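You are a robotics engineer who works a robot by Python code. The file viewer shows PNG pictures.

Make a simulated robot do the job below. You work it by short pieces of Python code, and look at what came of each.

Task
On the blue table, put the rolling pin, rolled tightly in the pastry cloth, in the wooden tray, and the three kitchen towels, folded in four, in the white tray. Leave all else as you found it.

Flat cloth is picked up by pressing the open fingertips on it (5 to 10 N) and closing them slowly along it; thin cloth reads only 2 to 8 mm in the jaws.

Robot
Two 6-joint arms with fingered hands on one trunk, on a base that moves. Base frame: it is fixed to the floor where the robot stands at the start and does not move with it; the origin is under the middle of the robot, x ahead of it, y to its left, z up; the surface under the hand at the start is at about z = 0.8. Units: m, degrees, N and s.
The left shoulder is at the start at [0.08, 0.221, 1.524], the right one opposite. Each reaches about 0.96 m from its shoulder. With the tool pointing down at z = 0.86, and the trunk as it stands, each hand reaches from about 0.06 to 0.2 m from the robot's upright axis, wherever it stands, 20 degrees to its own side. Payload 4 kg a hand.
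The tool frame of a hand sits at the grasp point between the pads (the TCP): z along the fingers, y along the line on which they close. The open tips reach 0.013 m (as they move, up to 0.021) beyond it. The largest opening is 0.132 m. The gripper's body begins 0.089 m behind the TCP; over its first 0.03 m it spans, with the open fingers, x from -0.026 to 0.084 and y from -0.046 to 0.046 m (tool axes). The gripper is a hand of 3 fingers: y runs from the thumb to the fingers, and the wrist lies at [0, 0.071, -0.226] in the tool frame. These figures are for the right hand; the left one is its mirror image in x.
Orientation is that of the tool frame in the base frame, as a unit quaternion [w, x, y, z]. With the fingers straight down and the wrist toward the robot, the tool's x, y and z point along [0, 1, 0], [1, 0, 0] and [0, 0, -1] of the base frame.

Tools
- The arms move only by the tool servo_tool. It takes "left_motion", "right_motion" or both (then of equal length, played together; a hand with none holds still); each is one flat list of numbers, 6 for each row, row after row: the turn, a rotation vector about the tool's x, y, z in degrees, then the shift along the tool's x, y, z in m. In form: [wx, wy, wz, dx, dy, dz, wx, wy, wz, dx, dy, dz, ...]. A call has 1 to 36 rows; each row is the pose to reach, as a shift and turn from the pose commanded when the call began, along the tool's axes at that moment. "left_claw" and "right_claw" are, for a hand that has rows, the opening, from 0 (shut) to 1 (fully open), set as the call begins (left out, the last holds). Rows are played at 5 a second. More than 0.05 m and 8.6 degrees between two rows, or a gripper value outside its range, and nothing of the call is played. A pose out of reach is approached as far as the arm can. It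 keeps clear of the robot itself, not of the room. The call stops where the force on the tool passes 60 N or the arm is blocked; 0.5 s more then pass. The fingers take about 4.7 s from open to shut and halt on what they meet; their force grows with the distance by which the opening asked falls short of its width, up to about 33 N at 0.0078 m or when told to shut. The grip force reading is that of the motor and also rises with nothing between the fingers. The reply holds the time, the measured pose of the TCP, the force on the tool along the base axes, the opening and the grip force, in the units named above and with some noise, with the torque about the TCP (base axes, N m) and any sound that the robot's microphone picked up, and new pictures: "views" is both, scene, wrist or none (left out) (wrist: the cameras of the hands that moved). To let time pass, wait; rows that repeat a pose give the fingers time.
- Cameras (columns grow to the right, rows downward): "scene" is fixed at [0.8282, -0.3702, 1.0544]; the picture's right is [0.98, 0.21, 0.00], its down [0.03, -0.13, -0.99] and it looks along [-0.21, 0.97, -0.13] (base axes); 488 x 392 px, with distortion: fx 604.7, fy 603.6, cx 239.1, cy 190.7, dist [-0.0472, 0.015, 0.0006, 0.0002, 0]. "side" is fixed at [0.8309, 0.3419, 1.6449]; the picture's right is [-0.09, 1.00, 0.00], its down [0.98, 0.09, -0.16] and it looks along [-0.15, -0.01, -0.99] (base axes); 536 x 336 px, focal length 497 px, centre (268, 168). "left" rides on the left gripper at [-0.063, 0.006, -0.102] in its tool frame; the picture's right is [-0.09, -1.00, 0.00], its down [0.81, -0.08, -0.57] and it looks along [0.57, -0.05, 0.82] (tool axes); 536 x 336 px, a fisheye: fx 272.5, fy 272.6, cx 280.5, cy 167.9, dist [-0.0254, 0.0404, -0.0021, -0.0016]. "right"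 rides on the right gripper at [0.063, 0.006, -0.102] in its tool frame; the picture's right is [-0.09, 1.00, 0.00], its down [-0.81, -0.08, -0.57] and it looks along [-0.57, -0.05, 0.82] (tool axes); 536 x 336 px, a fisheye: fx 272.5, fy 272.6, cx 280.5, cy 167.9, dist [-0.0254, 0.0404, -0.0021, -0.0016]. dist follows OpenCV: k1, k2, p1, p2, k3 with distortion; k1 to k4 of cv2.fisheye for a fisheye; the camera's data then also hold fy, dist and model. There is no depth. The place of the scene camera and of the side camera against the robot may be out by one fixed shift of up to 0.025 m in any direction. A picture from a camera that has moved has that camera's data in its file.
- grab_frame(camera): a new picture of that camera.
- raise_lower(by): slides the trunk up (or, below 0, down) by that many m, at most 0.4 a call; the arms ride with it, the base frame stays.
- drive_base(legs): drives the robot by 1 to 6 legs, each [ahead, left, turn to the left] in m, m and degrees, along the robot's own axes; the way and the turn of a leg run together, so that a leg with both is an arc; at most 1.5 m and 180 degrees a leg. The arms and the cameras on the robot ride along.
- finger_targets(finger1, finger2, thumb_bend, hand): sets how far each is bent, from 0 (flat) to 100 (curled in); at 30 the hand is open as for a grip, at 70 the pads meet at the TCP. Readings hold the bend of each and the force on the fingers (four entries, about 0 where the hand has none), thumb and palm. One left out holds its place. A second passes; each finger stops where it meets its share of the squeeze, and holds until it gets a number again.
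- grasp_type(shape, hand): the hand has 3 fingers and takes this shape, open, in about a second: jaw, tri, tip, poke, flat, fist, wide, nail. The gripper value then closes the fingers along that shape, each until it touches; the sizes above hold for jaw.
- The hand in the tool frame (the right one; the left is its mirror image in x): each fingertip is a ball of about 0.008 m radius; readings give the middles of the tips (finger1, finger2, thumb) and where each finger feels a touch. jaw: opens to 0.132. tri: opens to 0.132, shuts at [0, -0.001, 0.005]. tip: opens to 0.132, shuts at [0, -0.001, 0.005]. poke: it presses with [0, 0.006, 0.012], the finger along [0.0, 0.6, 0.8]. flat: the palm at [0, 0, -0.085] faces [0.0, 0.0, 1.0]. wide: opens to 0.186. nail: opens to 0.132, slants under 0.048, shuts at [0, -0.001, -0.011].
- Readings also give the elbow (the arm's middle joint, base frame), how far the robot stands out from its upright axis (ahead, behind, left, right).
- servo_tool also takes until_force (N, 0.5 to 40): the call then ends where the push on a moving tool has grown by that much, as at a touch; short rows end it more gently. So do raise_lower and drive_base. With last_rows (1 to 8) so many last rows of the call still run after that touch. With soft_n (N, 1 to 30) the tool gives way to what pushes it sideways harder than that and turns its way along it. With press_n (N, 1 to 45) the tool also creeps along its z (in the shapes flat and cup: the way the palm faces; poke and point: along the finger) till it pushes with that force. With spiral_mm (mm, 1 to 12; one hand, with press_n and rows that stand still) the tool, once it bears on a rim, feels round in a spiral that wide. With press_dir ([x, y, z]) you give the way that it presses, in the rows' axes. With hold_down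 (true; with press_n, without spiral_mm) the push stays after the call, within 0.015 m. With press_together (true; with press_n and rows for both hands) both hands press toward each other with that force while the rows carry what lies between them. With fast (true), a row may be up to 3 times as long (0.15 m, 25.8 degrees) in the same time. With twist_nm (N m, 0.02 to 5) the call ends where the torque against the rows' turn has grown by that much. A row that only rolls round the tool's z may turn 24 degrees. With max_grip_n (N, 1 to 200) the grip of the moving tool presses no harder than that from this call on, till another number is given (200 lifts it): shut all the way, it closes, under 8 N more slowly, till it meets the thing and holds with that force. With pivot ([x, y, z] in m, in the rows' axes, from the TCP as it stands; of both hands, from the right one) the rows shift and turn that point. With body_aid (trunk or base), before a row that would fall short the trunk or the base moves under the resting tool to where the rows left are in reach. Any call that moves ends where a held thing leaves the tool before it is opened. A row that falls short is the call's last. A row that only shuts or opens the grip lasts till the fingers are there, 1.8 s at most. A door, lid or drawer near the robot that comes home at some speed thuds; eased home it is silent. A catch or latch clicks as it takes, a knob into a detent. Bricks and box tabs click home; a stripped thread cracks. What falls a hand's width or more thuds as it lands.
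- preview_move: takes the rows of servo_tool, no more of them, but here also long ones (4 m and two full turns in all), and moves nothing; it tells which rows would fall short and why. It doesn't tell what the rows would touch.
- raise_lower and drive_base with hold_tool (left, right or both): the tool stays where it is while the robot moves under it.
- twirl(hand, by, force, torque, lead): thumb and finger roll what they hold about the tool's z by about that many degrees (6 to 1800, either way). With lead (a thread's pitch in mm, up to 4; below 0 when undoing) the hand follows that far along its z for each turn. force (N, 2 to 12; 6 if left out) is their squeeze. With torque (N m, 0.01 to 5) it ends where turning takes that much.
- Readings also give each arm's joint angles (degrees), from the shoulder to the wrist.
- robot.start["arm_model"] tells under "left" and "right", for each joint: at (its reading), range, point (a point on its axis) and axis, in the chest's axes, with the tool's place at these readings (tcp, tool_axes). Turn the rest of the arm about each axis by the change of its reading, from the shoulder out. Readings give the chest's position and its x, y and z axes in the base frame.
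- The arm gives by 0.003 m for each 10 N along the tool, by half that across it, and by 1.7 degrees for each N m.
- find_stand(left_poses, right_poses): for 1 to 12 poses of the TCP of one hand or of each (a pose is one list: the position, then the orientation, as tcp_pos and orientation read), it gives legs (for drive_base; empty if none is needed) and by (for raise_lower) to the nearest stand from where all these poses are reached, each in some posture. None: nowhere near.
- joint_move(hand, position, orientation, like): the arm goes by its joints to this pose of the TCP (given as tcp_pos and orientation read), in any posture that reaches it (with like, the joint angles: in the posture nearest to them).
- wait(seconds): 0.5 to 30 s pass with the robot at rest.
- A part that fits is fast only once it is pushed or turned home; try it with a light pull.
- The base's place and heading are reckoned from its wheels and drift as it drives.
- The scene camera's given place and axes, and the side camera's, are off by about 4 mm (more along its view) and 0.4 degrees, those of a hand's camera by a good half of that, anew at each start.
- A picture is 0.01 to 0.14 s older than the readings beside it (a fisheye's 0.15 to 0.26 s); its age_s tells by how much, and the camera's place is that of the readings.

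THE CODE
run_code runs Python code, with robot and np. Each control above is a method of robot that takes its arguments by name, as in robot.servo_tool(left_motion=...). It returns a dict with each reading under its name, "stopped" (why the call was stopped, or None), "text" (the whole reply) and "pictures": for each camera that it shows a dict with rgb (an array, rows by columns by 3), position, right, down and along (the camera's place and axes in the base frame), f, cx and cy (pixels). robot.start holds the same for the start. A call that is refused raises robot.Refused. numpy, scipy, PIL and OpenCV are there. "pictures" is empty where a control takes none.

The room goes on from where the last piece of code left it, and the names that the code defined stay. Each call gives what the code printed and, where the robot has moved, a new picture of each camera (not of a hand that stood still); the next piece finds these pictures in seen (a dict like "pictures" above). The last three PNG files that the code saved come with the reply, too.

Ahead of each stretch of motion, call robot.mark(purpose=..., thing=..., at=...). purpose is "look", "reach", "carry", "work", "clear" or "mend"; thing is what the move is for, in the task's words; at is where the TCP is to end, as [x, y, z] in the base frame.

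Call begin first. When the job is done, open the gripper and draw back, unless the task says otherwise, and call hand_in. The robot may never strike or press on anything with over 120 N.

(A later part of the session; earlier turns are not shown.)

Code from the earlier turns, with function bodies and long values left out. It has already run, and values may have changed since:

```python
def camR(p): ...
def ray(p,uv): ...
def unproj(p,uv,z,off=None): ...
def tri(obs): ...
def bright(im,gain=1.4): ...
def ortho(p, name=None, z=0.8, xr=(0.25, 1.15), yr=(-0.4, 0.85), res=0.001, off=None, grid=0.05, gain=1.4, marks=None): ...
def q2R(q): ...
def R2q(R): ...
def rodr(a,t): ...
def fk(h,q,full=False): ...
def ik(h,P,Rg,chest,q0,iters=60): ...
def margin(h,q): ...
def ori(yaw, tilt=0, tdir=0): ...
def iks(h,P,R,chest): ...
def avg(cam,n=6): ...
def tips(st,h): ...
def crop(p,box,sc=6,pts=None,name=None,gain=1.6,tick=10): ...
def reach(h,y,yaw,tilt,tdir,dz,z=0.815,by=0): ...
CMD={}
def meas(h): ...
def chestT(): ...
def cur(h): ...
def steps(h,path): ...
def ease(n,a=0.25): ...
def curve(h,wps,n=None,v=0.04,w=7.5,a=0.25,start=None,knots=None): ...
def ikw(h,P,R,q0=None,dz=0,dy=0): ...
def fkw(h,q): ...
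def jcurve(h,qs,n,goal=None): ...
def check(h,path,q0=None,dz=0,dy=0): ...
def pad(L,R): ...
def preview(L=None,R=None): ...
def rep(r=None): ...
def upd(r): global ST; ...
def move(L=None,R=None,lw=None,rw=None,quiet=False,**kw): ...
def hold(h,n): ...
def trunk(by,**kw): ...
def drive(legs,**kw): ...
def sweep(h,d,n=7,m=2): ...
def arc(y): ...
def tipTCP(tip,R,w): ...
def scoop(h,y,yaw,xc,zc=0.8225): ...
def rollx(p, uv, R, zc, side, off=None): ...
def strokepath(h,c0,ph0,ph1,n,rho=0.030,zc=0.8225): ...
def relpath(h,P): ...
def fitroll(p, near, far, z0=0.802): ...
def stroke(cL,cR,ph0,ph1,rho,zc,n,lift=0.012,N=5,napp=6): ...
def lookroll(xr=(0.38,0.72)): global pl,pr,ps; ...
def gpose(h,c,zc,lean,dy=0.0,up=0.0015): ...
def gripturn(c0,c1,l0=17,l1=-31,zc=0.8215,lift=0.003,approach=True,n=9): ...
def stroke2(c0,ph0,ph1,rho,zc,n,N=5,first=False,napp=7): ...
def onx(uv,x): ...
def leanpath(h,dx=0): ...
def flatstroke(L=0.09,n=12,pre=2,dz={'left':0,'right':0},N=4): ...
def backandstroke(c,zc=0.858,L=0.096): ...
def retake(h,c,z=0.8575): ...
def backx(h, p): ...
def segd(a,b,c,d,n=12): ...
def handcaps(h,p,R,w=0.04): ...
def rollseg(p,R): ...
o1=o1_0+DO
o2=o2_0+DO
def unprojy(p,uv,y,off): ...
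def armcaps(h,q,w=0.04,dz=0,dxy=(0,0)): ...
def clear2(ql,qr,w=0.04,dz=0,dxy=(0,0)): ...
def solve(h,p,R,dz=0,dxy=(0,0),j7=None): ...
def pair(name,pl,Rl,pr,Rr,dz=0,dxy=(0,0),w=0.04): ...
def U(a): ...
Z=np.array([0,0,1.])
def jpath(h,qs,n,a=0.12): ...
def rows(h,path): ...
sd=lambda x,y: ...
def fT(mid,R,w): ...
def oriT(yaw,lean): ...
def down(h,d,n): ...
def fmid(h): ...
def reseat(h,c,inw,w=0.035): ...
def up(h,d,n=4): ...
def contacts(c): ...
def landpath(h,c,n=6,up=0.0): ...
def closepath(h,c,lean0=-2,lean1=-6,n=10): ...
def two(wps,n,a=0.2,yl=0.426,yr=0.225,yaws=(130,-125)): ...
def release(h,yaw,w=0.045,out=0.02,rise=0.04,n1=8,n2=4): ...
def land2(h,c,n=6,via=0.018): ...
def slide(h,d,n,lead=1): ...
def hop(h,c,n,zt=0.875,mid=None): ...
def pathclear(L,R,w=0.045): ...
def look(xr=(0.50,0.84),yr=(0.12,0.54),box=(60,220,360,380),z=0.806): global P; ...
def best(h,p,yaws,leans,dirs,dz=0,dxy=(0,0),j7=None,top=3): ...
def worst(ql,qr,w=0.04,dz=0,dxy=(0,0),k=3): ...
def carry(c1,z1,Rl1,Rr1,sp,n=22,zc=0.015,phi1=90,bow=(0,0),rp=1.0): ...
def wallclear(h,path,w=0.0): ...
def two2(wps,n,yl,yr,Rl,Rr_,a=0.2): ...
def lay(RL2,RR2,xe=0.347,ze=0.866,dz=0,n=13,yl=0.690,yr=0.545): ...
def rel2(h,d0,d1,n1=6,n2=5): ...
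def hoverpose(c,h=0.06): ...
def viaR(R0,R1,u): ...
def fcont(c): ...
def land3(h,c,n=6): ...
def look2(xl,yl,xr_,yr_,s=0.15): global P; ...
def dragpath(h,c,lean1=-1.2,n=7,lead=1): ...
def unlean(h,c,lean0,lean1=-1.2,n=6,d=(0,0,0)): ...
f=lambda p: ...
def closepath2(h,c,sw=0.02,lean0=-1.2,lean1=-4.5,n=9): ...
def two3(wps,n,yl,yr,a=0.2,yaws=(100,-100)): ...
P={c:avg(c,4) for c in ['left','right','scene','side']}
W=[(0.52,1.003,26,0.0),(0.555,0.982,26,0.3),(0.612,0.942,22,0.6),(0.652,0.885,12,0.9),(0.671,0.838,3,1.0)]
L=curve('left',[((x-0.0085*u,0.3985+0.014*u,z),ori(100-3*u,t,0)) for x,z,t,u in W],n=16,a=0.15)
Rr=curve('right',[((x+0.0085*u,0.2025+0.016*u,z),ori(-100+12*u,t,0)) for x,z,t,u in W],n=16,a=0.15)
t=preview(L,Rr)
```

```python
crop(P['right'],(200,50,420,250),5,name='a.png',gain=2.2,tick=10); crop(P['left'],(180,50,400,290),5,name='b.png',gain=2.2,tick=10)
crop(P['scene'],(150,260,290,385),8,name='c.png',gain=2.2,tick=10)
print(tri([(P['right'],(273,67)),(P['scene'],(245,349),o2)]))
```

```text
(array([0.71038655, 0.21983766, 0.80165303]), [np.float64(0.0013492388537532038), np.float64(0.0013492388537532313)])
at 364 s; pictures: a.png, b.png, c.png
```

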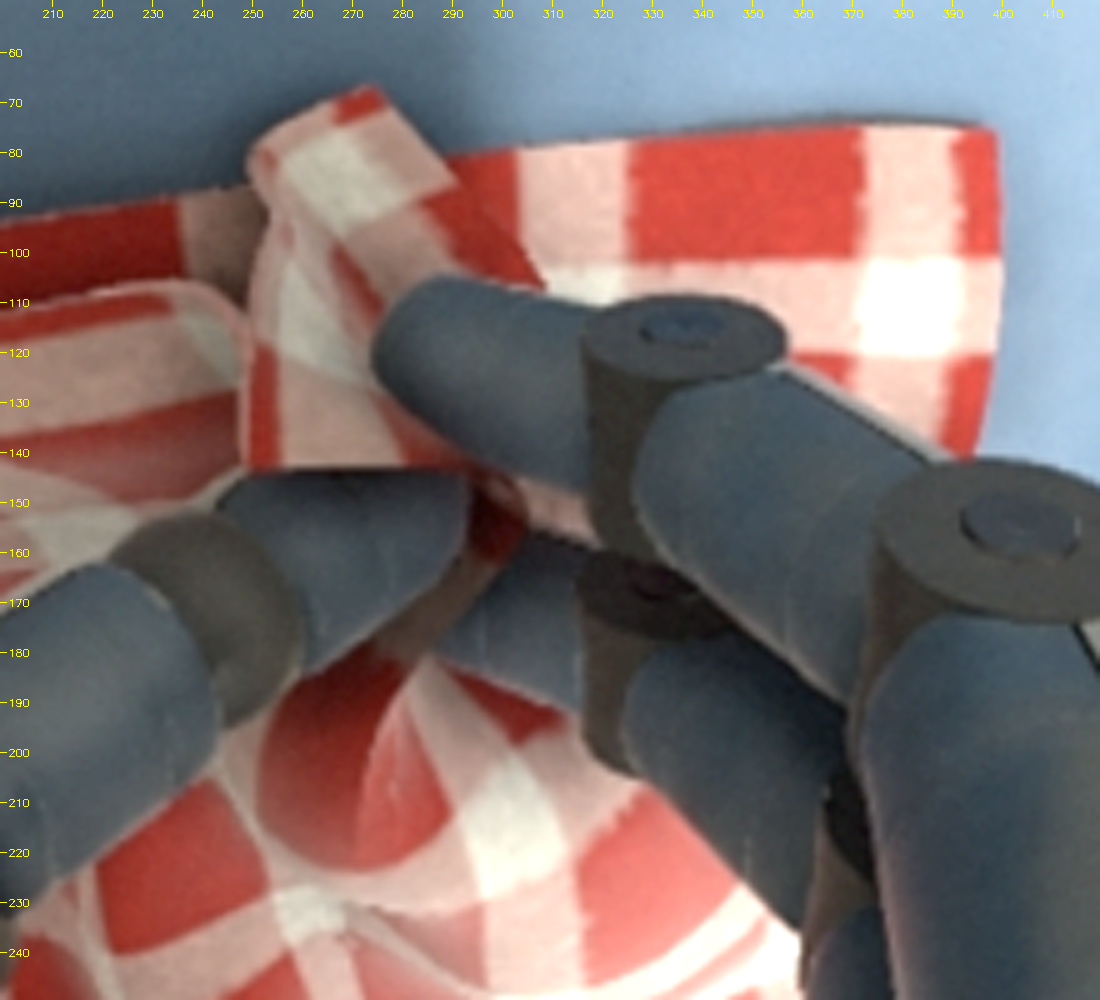

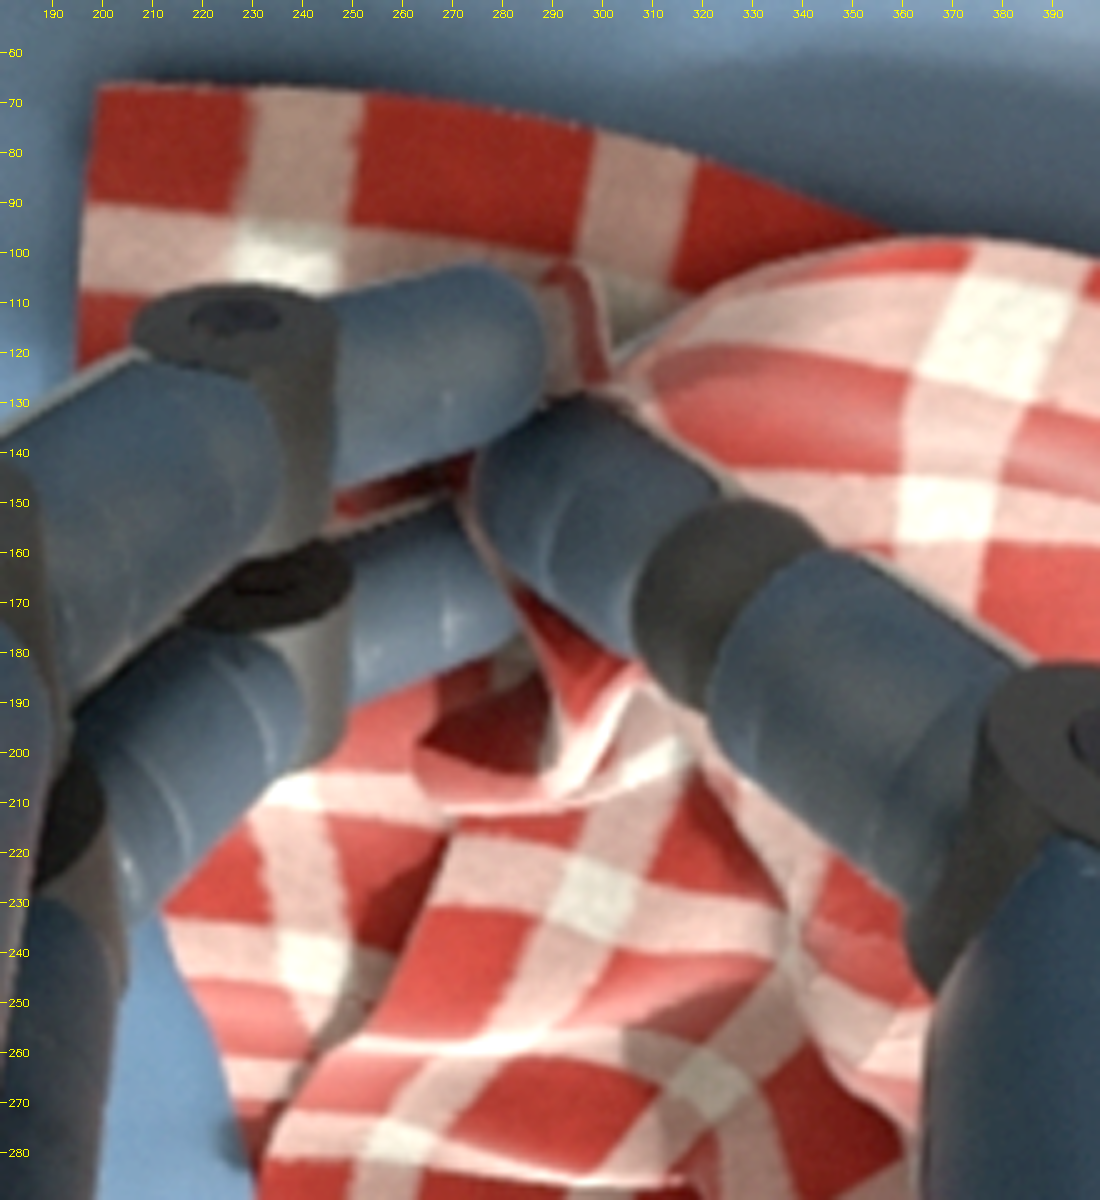

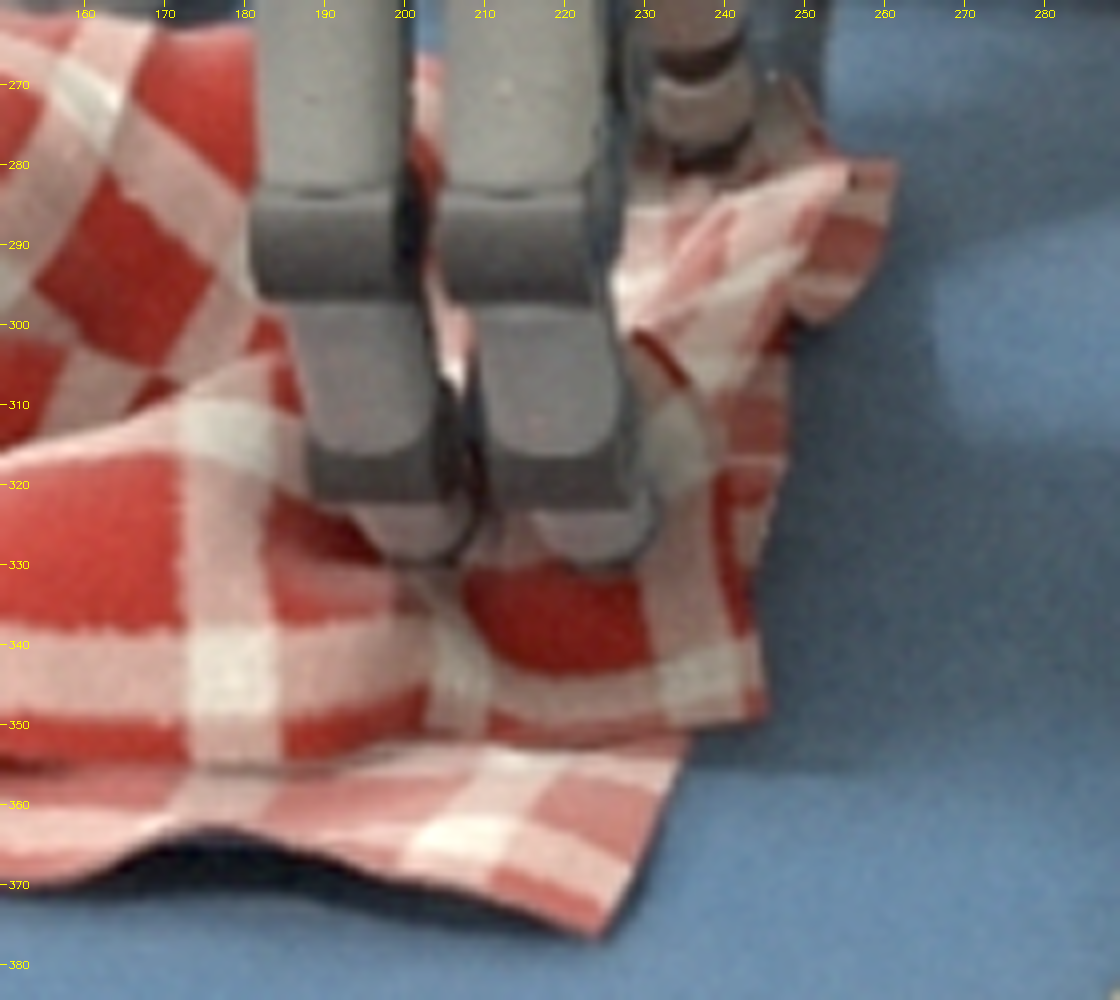

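```python
pl=np.array([0.661,0.408,0.8205]); pr=np.array([0.678,0.231,0.8205])
r=move(curve('left',[(pl,ori(97))],n=4),curve('right',[(pr,ori(-88))],n=4))
def rel3(h,yaw,dy,lean=16,rise=0.032,n1=4,n2=5):
    p,R=cur(h); q=p+U(yaw)*dy
    return [(p+(q-p)*(i+1)/n1,R) for i in range(n1)]+curve(h,[(q+rise*Z,oriT(yaw,lean))],n=n2,start=(q,R))
robot.mark(purpose='clear',thing='red kitchen towel',at=[0.661,0.405,0.852])
r=move(rel3('left',97,0.002),rel3('right',-88,0.004),lw=0.04,rw=0.04)
C={'left':dict(mid=np.array([0.66,0.425,0.812]),yaw=97,w=0.04,lean=16),'right':dict(mid=np.array([0.68,0.208,0.812]),yaw=-88,w=0.04,lean=16)}
look2(0.57,0.33,0.58,0.13)
```

```text
t 365.9 stopped: None chest [0.005, 0.289, 1.443]
  left [0.6614, 0.4093, 0.8181] F [-1.1, 2.4, 8.7] w 0.0 grip 32.9 q [-3, 35, 0, 43, 41, -74, 90]
  right [0.6791, 0.2277, 0.82] F [1.4, -0.8, 2.1] w 0.0 grip 33.0 q [-8, 49, 0, 16, 44, -66, 78]
t 369.9 stopped: None chest [0.006, 0.289, 1.443]
  left [0.6602, 0.4108, 0.8463] F [0.0, 2.0, 1.2] w 0.0391 grip 0.2 q [3, 32, 0, 48, 57, -81, 84]
  right [0.6763, 0.2234, 0.8526] F [0.1, -0.3, 0.3] w 0.0393 grip 0.0 q [-2, 42, 0, 31, 57, -80, 76]
at 370 s; pictures: scene, right, left, side, a.png, b.png, c.png
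```

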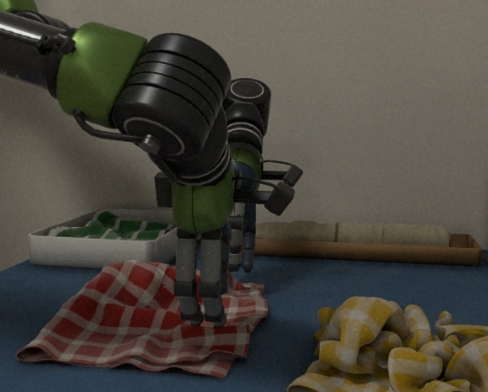

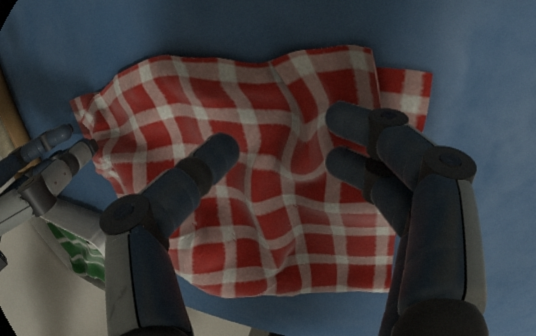

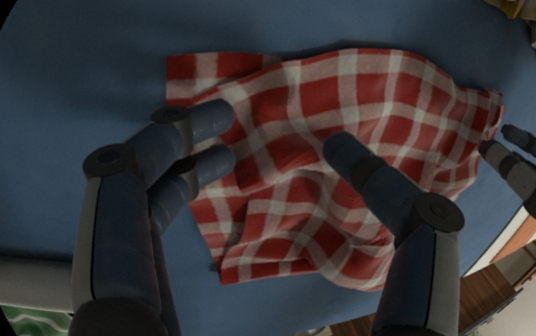

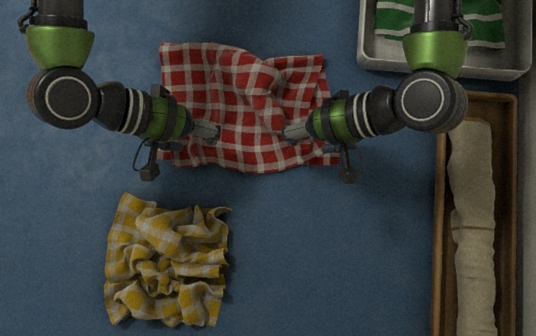

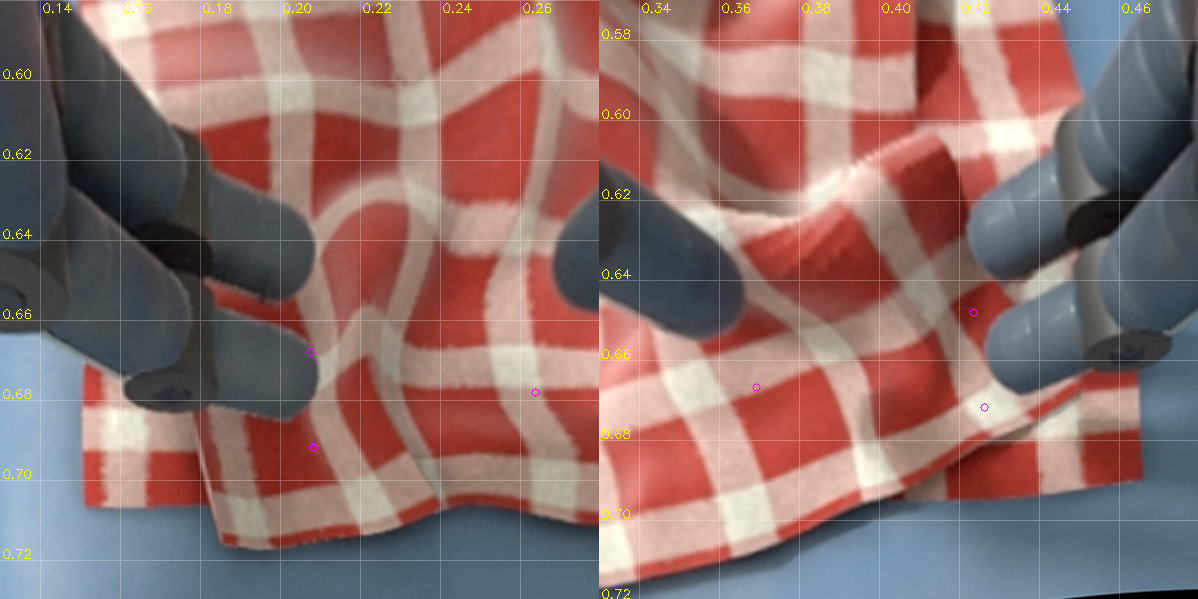

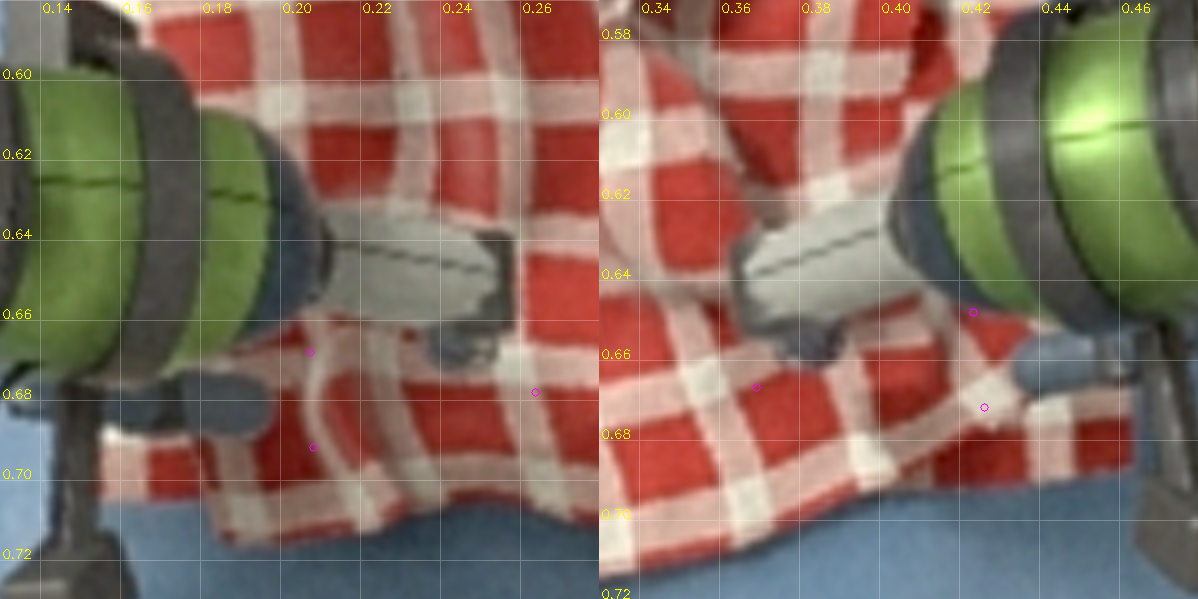

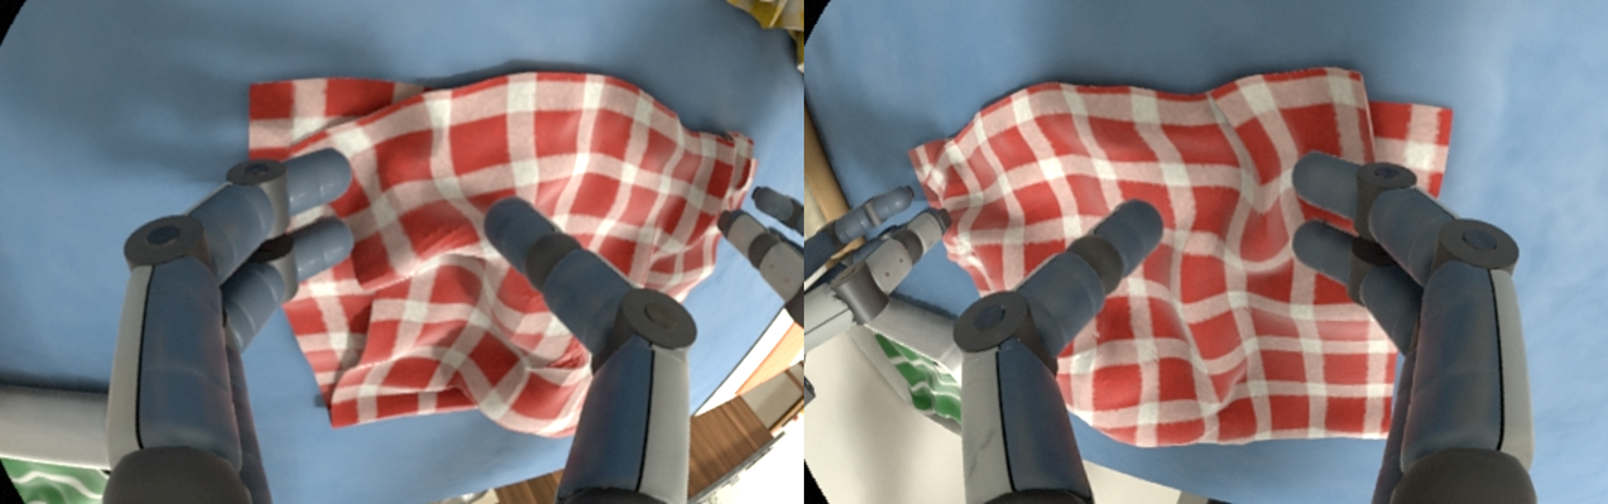

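```python
C={'left':dict(mid=np.array([0.656,0.433,0.8118]),yaw=112,w=0.04,lean=18),'right':dict(mid=np.array([0.690,0.191,0.8118]),yaw=-97,w=0.04,lean=18)}
L=land2('left',C['left'],5,0.014); Rr=land2('right',C['right'],5,0.014)
print(check('left',L),check('right',Rr),steps('left',L)); t=preview(L,Rr); assert t.startswith('every'),t
robot.mark(purpose='work',thing='red kitchen towel',at=[0.69,0.43,0.824])
r=move(L,Rr)
r=move(slide('left',[0.024,0.018,0],6,2),slide('right',[-0.008,-0.036,0],6,2),press_n=5)
look(xr=(0.42,0.78),yr=(0.08,0.52),box=(0,200,320,392),z=0.806)
```

```text
err 0.0000 margin 35 q [3, 28, 0, 49, 60, -67, 89] err 0.0157 margin 4 q [-1, 50, 0, 9, 65, -68, 67] (np.float64(0.013729938078229456), np.float64(4.359916130669009))
Traceback (most recent call last):
  File "code138", line 3, in <module>
    print(check('left',L),check('right',Rr),steps('left',L)); t=preview(L,Rr); assert t.startswith('every'),t
                                                                                      ~~~~~~~~~~~~^^^^^^^^^
AssertionError: right hand would fall short: row 5 (row 5: the arm is stretched; short by 0.007 m and 0.0 degrees; the last pose is in reach with the trunk moved by -0.15 m; with body_aid the robot looks for a place from which the rows are in reach)
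left fingertips at the last pose, as now bent (base frame): [[0.666, 0.439, 0.806], [0.644, 0.429, 0.807], [0.675, 0.384, 0.825]]
right fingertips at the last pose, as now bent (base frame): [[0.701, 0.186, 0.813], [0.677, 0.19, 0.813], [0.695, 0.241, 0.831]]
at 370 s; pictures: scene, side
```

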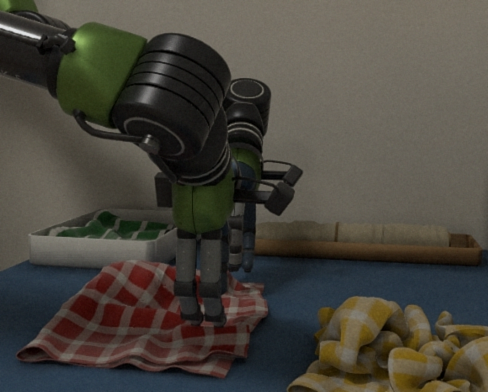

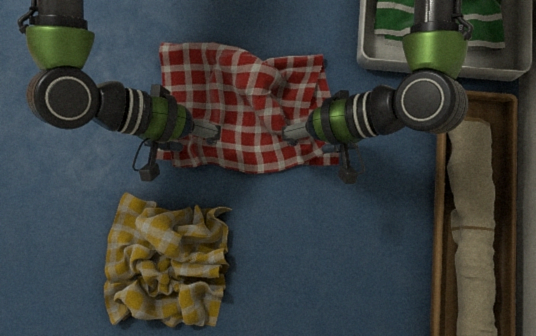

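```python
C['right']=dict(mid=np.array([0.686,0.1915,0.8118]),yaw=-110,w=0.04,lean=18)
L=land2('left',C['left'],5,0.014); Rr=land2('right',C['right'],5,0.014)
print(check('left',L+[(L[-1][0]+[0.024,0.018,-0.003],L[-1][1])]),check('right',Rr+[(Rr[-1][0]+[-0.008,-0.036,-0.003],Rr[-1][1])]),steps('right',Rr)); t=preview(L,Rr); assert t.startswith('every'),t
robot.mark(purpose='work',thing='red kitchen towel',at=[0.69,0.43,0.824])
r=move(L,Rr)
r=move(slide('left',[0.024,0.018,0],6,2),slide('right',[-0.008,-0.036,0],6,2),press_n=5)
look(xr=(0.42,0.78),yr=(0.08,0.52),box=(0,200,320,392),z=0.806)
```

```text
err 0.0000 margin 34 q [5, 35, 0, 36, 62, -66, 83] err 0.0001 margin 24 q [2, 35, 0, 37, 62, -65, 83] (np.float64(0.015365702259077903), np.float64(6.058190231776534))
t 372.3 stopped: None chest [0.004, 0.289, 1.443]
  left [0.6655, 0.4112, 0.8228] F [-0.8, 1.0, 10.0] w 0.0395 grip 0.0 q [3, 27, 0, 51, 60, -67, 89]
  right [0.6932, 0.2116, 0.8253] F [-0.8, 0.3, 0.9] w 0.0393 grip 0.0 q [-2, 35, 0, 38, 62, -62, 86]
t 374.6 stopped: None chest [0.003, 0.29, 1.443]
  left [0.6879, 0.4295, 0.824] F [-0.4, -0.4, 6.7] w 0.0391 grip 0.1 q [5, 34, 0, 40, 62, -67, 84]
  right [0.6887, 0.1803, 0.8222] F [1.0, 4.3, 11.8] w 0.0382 grip 0.0 q [2, 34, 0, 39, 62, -65, 84]
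at 375 s; pictures: scene, right, left, side, a.png, b.png, c.png
```

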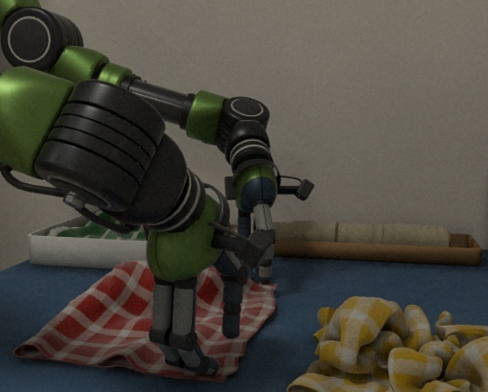

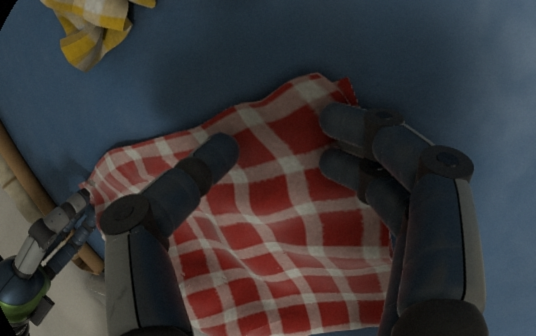

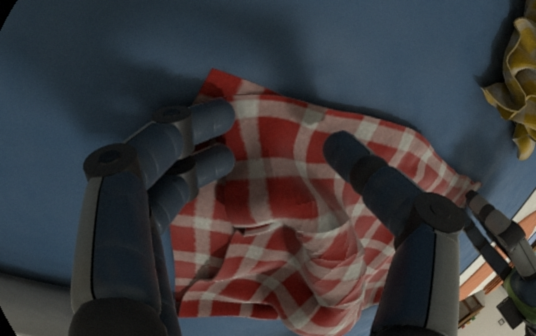

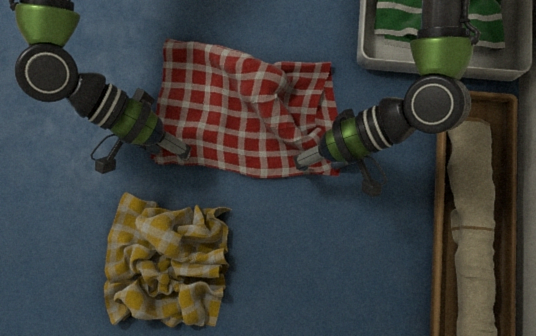

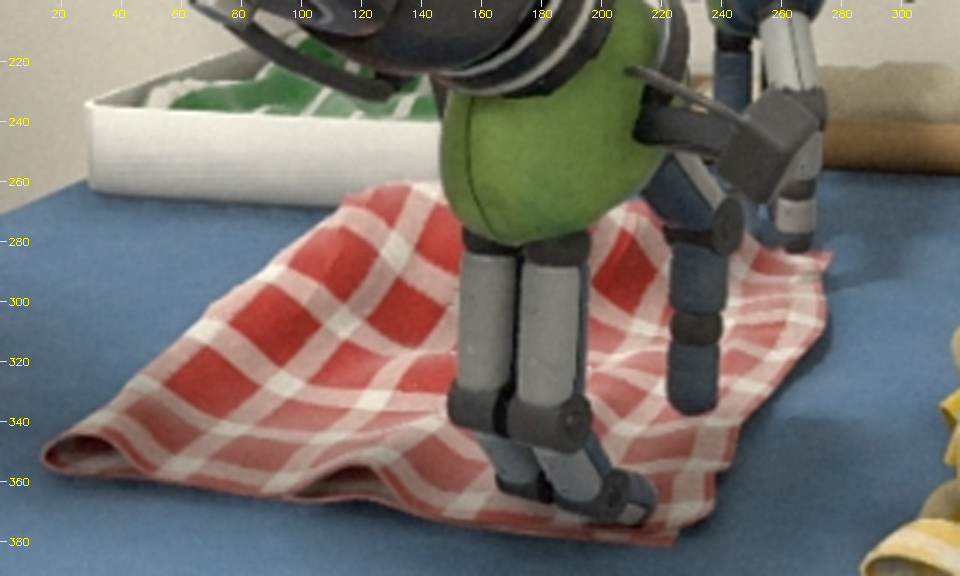

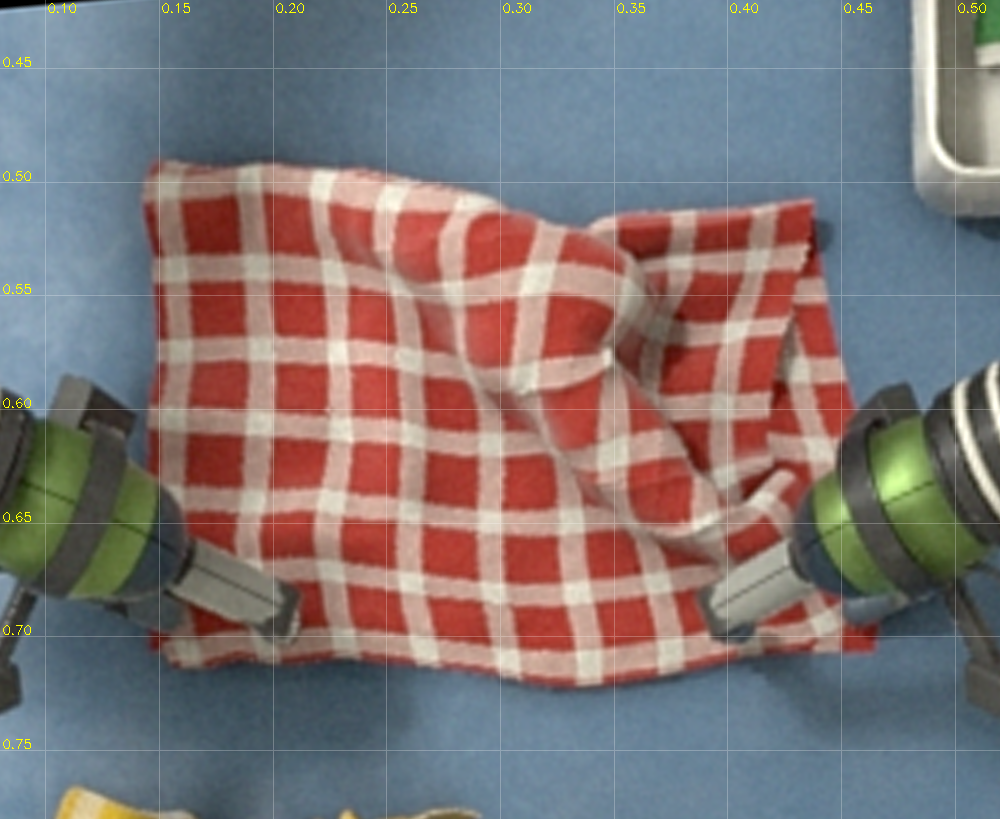

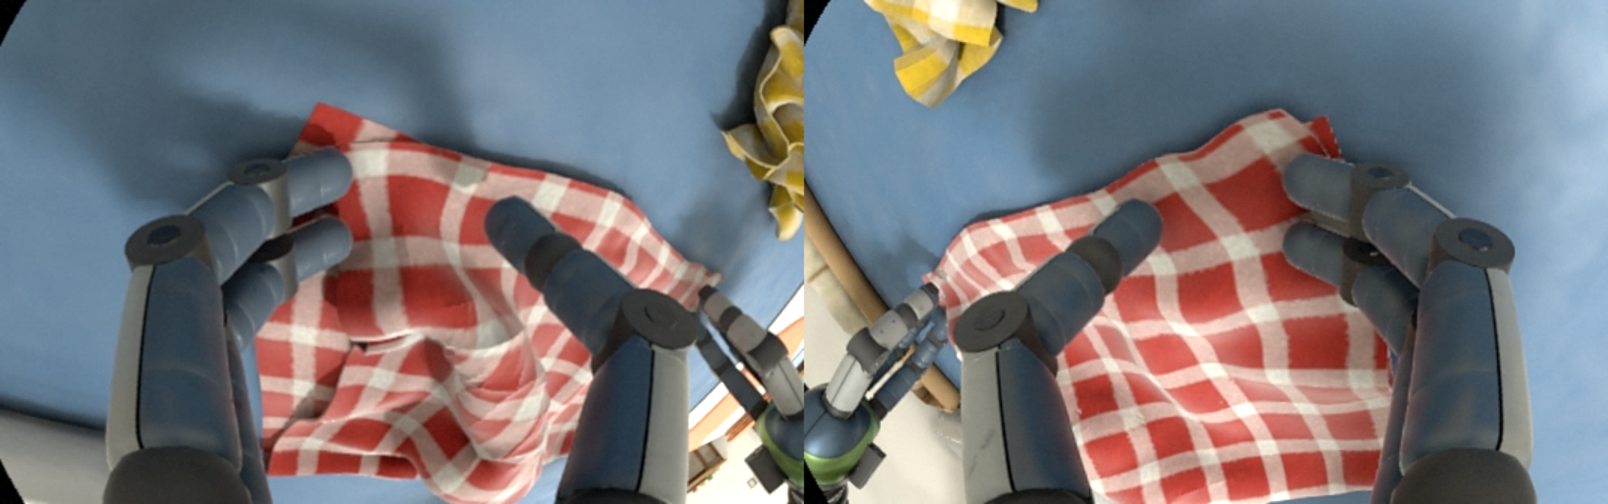

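```python
CMD.clear()
C['right']=dict(mid=np.array([0.546,0.403,0.8118]),yaw=-130,w=0.015,lean=18)
Rr=hop('right',C['right'],13,zt=0.89)
Lh=hold('left',13)
print(check('right',Rr+[(Rr[-1][0]+[-0.04,0.016,0],Rr[-1][1])]),pathclear(Lh,Rr,0.03),steps('right',Rr)); t=preview(None,Rr); assert t.startswith('every'),t
robot.mark(purpose='work',thing='red kitchen towel',at=[0.515,0.43,0.82])
r=move(None,Rr,rw=0.015)
r=move(slide('left',[0,0,0],7,2),slide('right',[-0.04,0.018,0],7,2),press_n=6)
look(xr=(0.42,0.78),yr=(0.08,0.52),box=(0,200,320,392),z=0.806)
```

```text
err 0.0001 margin 20 q [-36, 9, 0, 77, 23, -30, 152] [0.165 0.163 0.154 0.134 0.11  0.089 0.077 0.057 0.047 0.045 0.047 0.054
 0.06 ] (np.float64(0.036630255824822364), np.float64(2.1787653735838313))
t 377.8 stopped: None chest [0.003, 0.289, 1.443]
  left [0.6889, 0.4301, 0.8243] F [1.0, 1.8, 6.7] w 0.0388 grip 0.0 q [5, 34, 0, 40, 61, -67, 84]
  right [0.5523, 0.4114, 0.8187] F [0.4, -0.2, 6.3] w 0.0137 grip 0.0 q [-32, 12, 0, 73, 31, -31, 143]
t 380.3 stopped: None chest [0.003, 0.289, 1.443]
  left [0.6883, 0.4302, 0.8242] F [-1.6, 1.3, 6.5] w 0.0393 grip 0.2 q [5, 34, 0, 40, 61, -67, 84]
  right [0.5143, 0.4301, 0.8191] F [3.4, -1.1, 9.4] w 0.0144 grip 0.1 q [-37, 8, 0, 77, 23, -30, 153]
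at 381 s; pictures: scene, right, side, a.png, b.png, c.png
```

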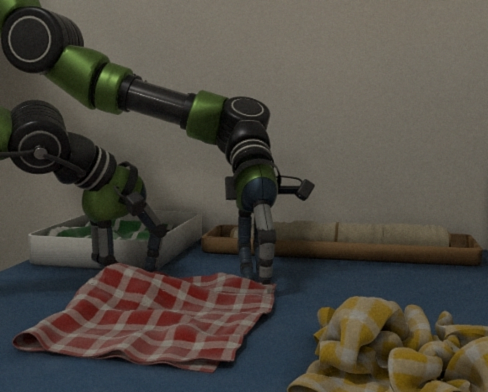

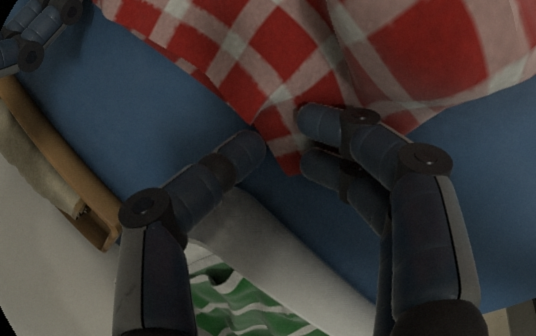

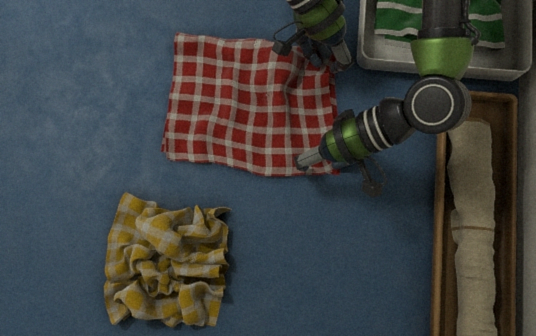

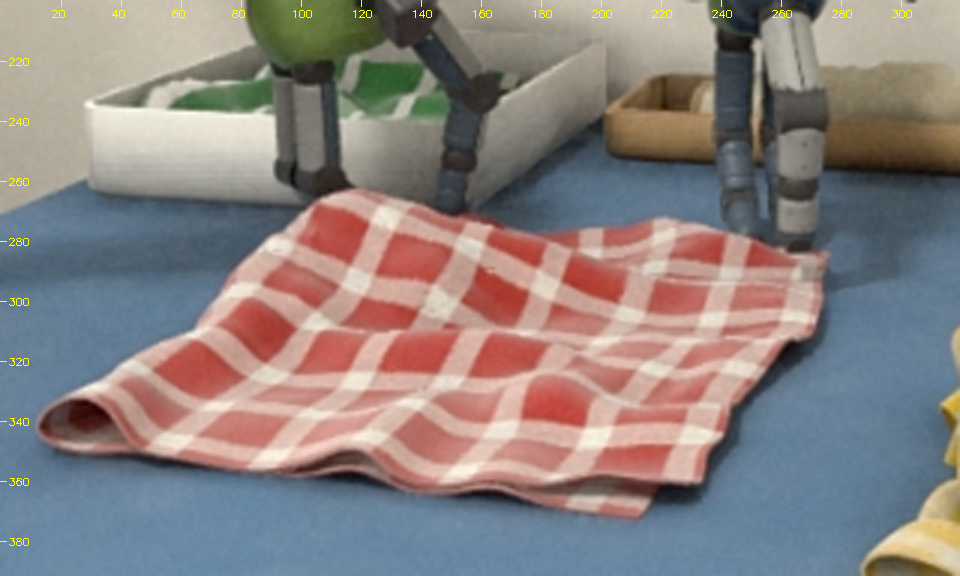

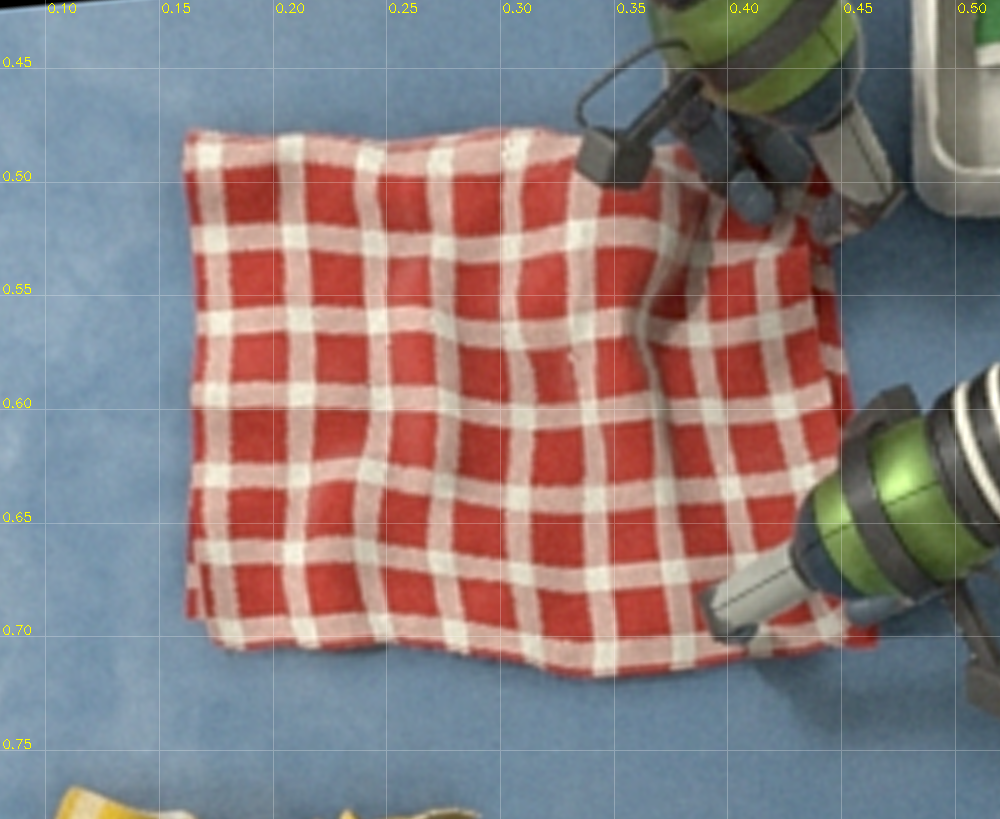

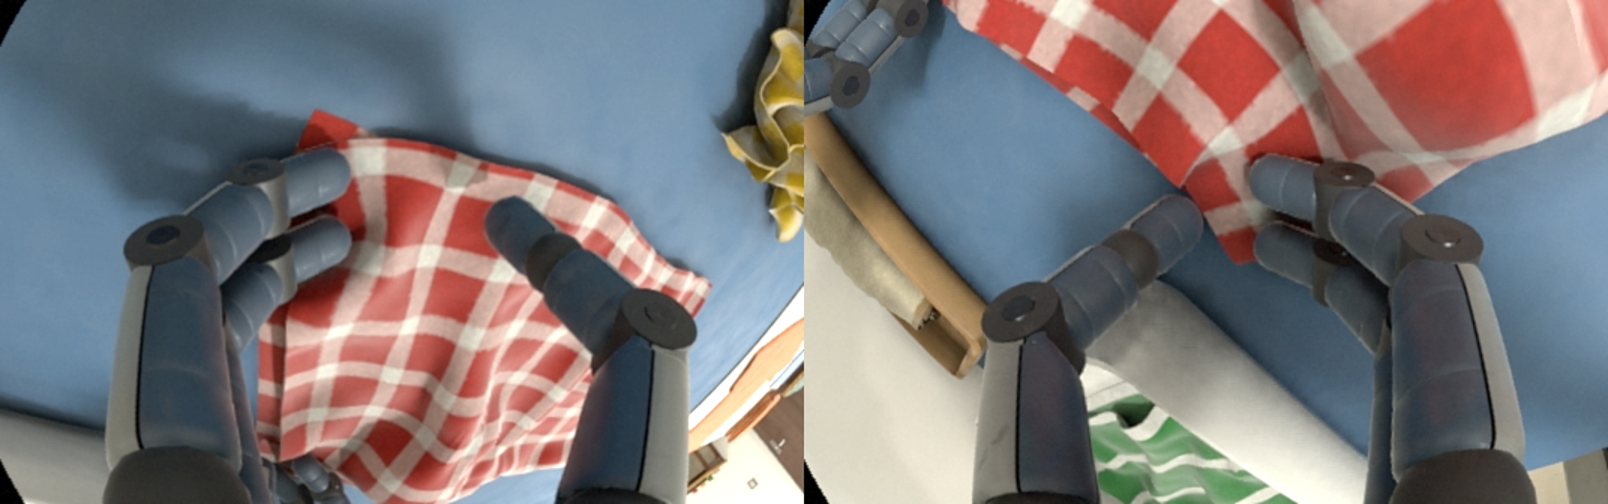

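```python
for dz in (0,-0.04,-0.08):
    for yl,yr in ((92,-92),(100,-95)):
        ql,qr=pair('%.2f %d %d'%(dz,yl,yr),(0.67,0.313,0.814),ori(yl),(0.52,0.306,0.814),ori(yr),dz=dz); print('    ',worst(ql,qr,0.04,dz))
```

```text
0.00 92 -92 L e0.005 m  5 [-12  53   7  47 -58  79] | R e0.000 m 41 [-21  14  74  38 -74 107] | clr 0.017 ymax 0.569
     [(0.017, 'body', 'cam'), (0.04, 'cam', 'cam'), (0.044, 'fore', 'wrist')]
0.00 100 -95 L e0.000 m 20 [-12  45  22  44 -59  91] | R e0.000 m 43 [-21  14  74  37 -72 109] | clr 0.022 ymax 0.569
     [(0.022, 'body', 'cam'), (0.032, 'fore', 'wrist'), (0.037, 'fore', 'body')]
-0.04 92 -92 L e0.000 m 35 [-12  41  37  41 -72  93] | R e0.000 m 36 [-21  14  81  37 -79 111] | clr 0.021 ymax 0.569
     [(0.021, 'body', 'cam'), (0.026, 'fore', 'wrist'), (0.031, 'fore', 'body')]
-0.04 100 -95 L e0.000 m 40 [-12  38  42  40 -69 101] | R e0.000 m 37 [-21  13  82  36 -78 114] | clr 0.021 ymax 0.569
     [(0.021, 'fore', 'wrist'), (0.022, 'body', 'cam'), (0.026, 'fore', 'body')]
-0.08 92 -92 L e0.000 m 36 [-12  38  49  40 -79  99] | R e0.000 m 30 [-21  14  87  36 -85 115] | clr 0.018 ymax 0.569
     [(0.018, 'fore', 'wrist'), (0.021, 'body', 'cam'), (0.023, 'fore', 'body')]
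-0.08 100 -95 L e0.000 m 40 [-12  36  53  38 -75 107] | R e0.000 m 32 [-21  13  88  36 -83 118] | clr 0.015 ymax 0.569
     [(0.015, 'fore', 'wrist'), (0.02, 'fore', 'body'), (0.022, 'body', 'cam')]
at 381 s; pictures: none, as the robot has not moved
```

```python
import inspect
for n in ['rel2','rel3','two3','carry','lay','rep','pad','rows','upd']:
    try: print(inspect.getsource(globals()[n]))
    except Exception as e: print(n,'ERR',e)
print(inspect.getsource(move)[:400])
print(o1,o2,Z)
look(xr=(0.42,1.04),yr=(0.0,0.78),box=(0,180,488,392))
```

```text
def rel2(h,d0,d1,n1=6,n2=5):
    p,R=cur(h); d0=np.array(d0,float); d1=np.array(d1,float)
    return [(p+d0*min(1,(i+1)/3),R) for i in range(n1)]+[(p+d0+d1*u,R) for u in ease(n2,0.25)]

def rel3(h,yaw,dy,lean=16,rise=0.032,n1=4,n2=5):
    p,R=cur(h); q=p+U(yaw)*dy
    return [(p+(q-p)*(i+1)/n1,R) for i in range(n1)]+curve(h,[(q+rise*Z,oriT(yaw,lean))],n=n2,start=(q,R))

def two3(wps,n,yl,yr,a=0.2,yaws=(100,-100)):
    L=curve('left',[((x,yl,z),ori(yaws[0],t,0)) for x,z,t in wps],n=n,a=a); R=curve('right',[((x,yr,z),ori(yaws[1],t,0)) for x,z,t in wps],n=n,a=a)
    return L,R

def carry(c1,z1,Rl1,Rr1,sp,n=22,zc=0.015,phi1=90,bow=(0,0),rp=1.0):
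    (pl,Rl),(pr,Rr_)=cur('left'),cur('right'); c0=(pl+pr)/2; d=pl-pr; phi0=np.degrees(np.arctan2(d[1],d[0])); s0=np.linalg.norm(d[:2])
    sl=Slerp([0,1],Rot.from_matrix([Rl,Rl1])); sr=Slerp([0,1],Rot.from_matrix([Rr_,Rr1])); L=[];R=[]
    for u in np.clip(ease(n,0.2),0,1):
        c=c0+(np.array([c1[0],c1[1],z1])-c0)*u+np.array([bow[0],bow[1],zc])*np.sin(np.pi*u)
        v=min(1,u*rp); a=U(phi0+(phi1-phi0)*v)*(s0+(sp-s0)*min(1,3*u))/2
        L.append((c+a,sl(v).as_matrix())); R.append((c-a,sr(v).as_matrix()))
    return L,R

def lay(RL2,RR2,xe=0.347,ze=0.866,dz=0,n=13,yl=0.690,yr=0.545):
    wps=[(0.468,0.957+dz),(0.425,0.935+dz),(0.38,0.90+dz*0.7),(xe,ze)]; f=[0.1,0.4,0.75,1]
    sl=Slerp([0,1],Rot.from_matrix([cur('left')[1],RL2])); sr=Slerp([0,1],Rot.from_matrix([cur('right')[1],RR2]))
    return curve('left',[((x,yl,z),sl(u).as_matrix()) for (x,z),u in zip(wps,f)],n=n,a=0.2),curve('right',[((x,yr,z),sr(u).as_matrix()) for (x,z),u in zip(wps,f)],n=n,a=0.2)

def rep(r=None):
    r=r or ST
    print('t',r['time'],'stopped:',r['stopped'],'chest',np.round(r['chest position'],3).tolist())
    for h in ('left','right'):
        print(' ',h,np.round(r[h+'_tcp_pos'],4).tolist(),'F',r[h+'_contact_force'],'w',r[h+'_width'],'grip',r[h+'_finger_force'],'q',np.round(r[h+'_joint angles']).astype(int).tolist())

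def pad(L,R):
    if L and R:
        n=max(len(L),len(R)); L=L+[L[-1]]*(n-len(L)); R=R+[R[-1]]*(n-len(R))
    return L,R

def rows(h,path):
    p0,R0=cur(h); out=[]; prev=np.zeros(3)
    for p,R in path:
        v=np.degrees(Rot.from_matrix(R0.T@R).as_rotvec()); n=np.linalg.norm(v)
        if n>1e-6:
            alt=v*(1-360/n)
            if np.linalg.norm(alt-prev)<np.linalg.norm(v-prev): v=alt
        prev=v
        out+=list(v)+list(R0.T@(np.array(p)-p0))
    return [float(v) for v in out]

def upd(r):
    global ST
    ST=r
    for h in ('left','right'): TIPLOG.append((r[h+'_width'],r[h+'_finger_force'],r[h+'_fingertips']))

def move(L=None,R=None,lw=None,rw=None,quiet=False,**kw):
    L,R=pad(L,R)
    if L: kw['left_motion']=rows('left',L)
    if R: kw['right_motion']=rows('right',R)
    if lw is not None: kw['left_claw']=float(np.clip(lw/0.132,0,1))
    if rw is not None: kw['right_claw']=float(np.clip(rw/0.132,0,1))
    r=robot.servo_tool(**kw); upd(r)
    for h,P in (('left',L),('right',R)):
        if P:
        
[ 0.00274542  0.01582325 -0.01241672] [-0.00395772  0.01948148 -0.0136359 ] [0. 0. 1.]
at 381 s; pictures: a.png, b.png, c.png
```

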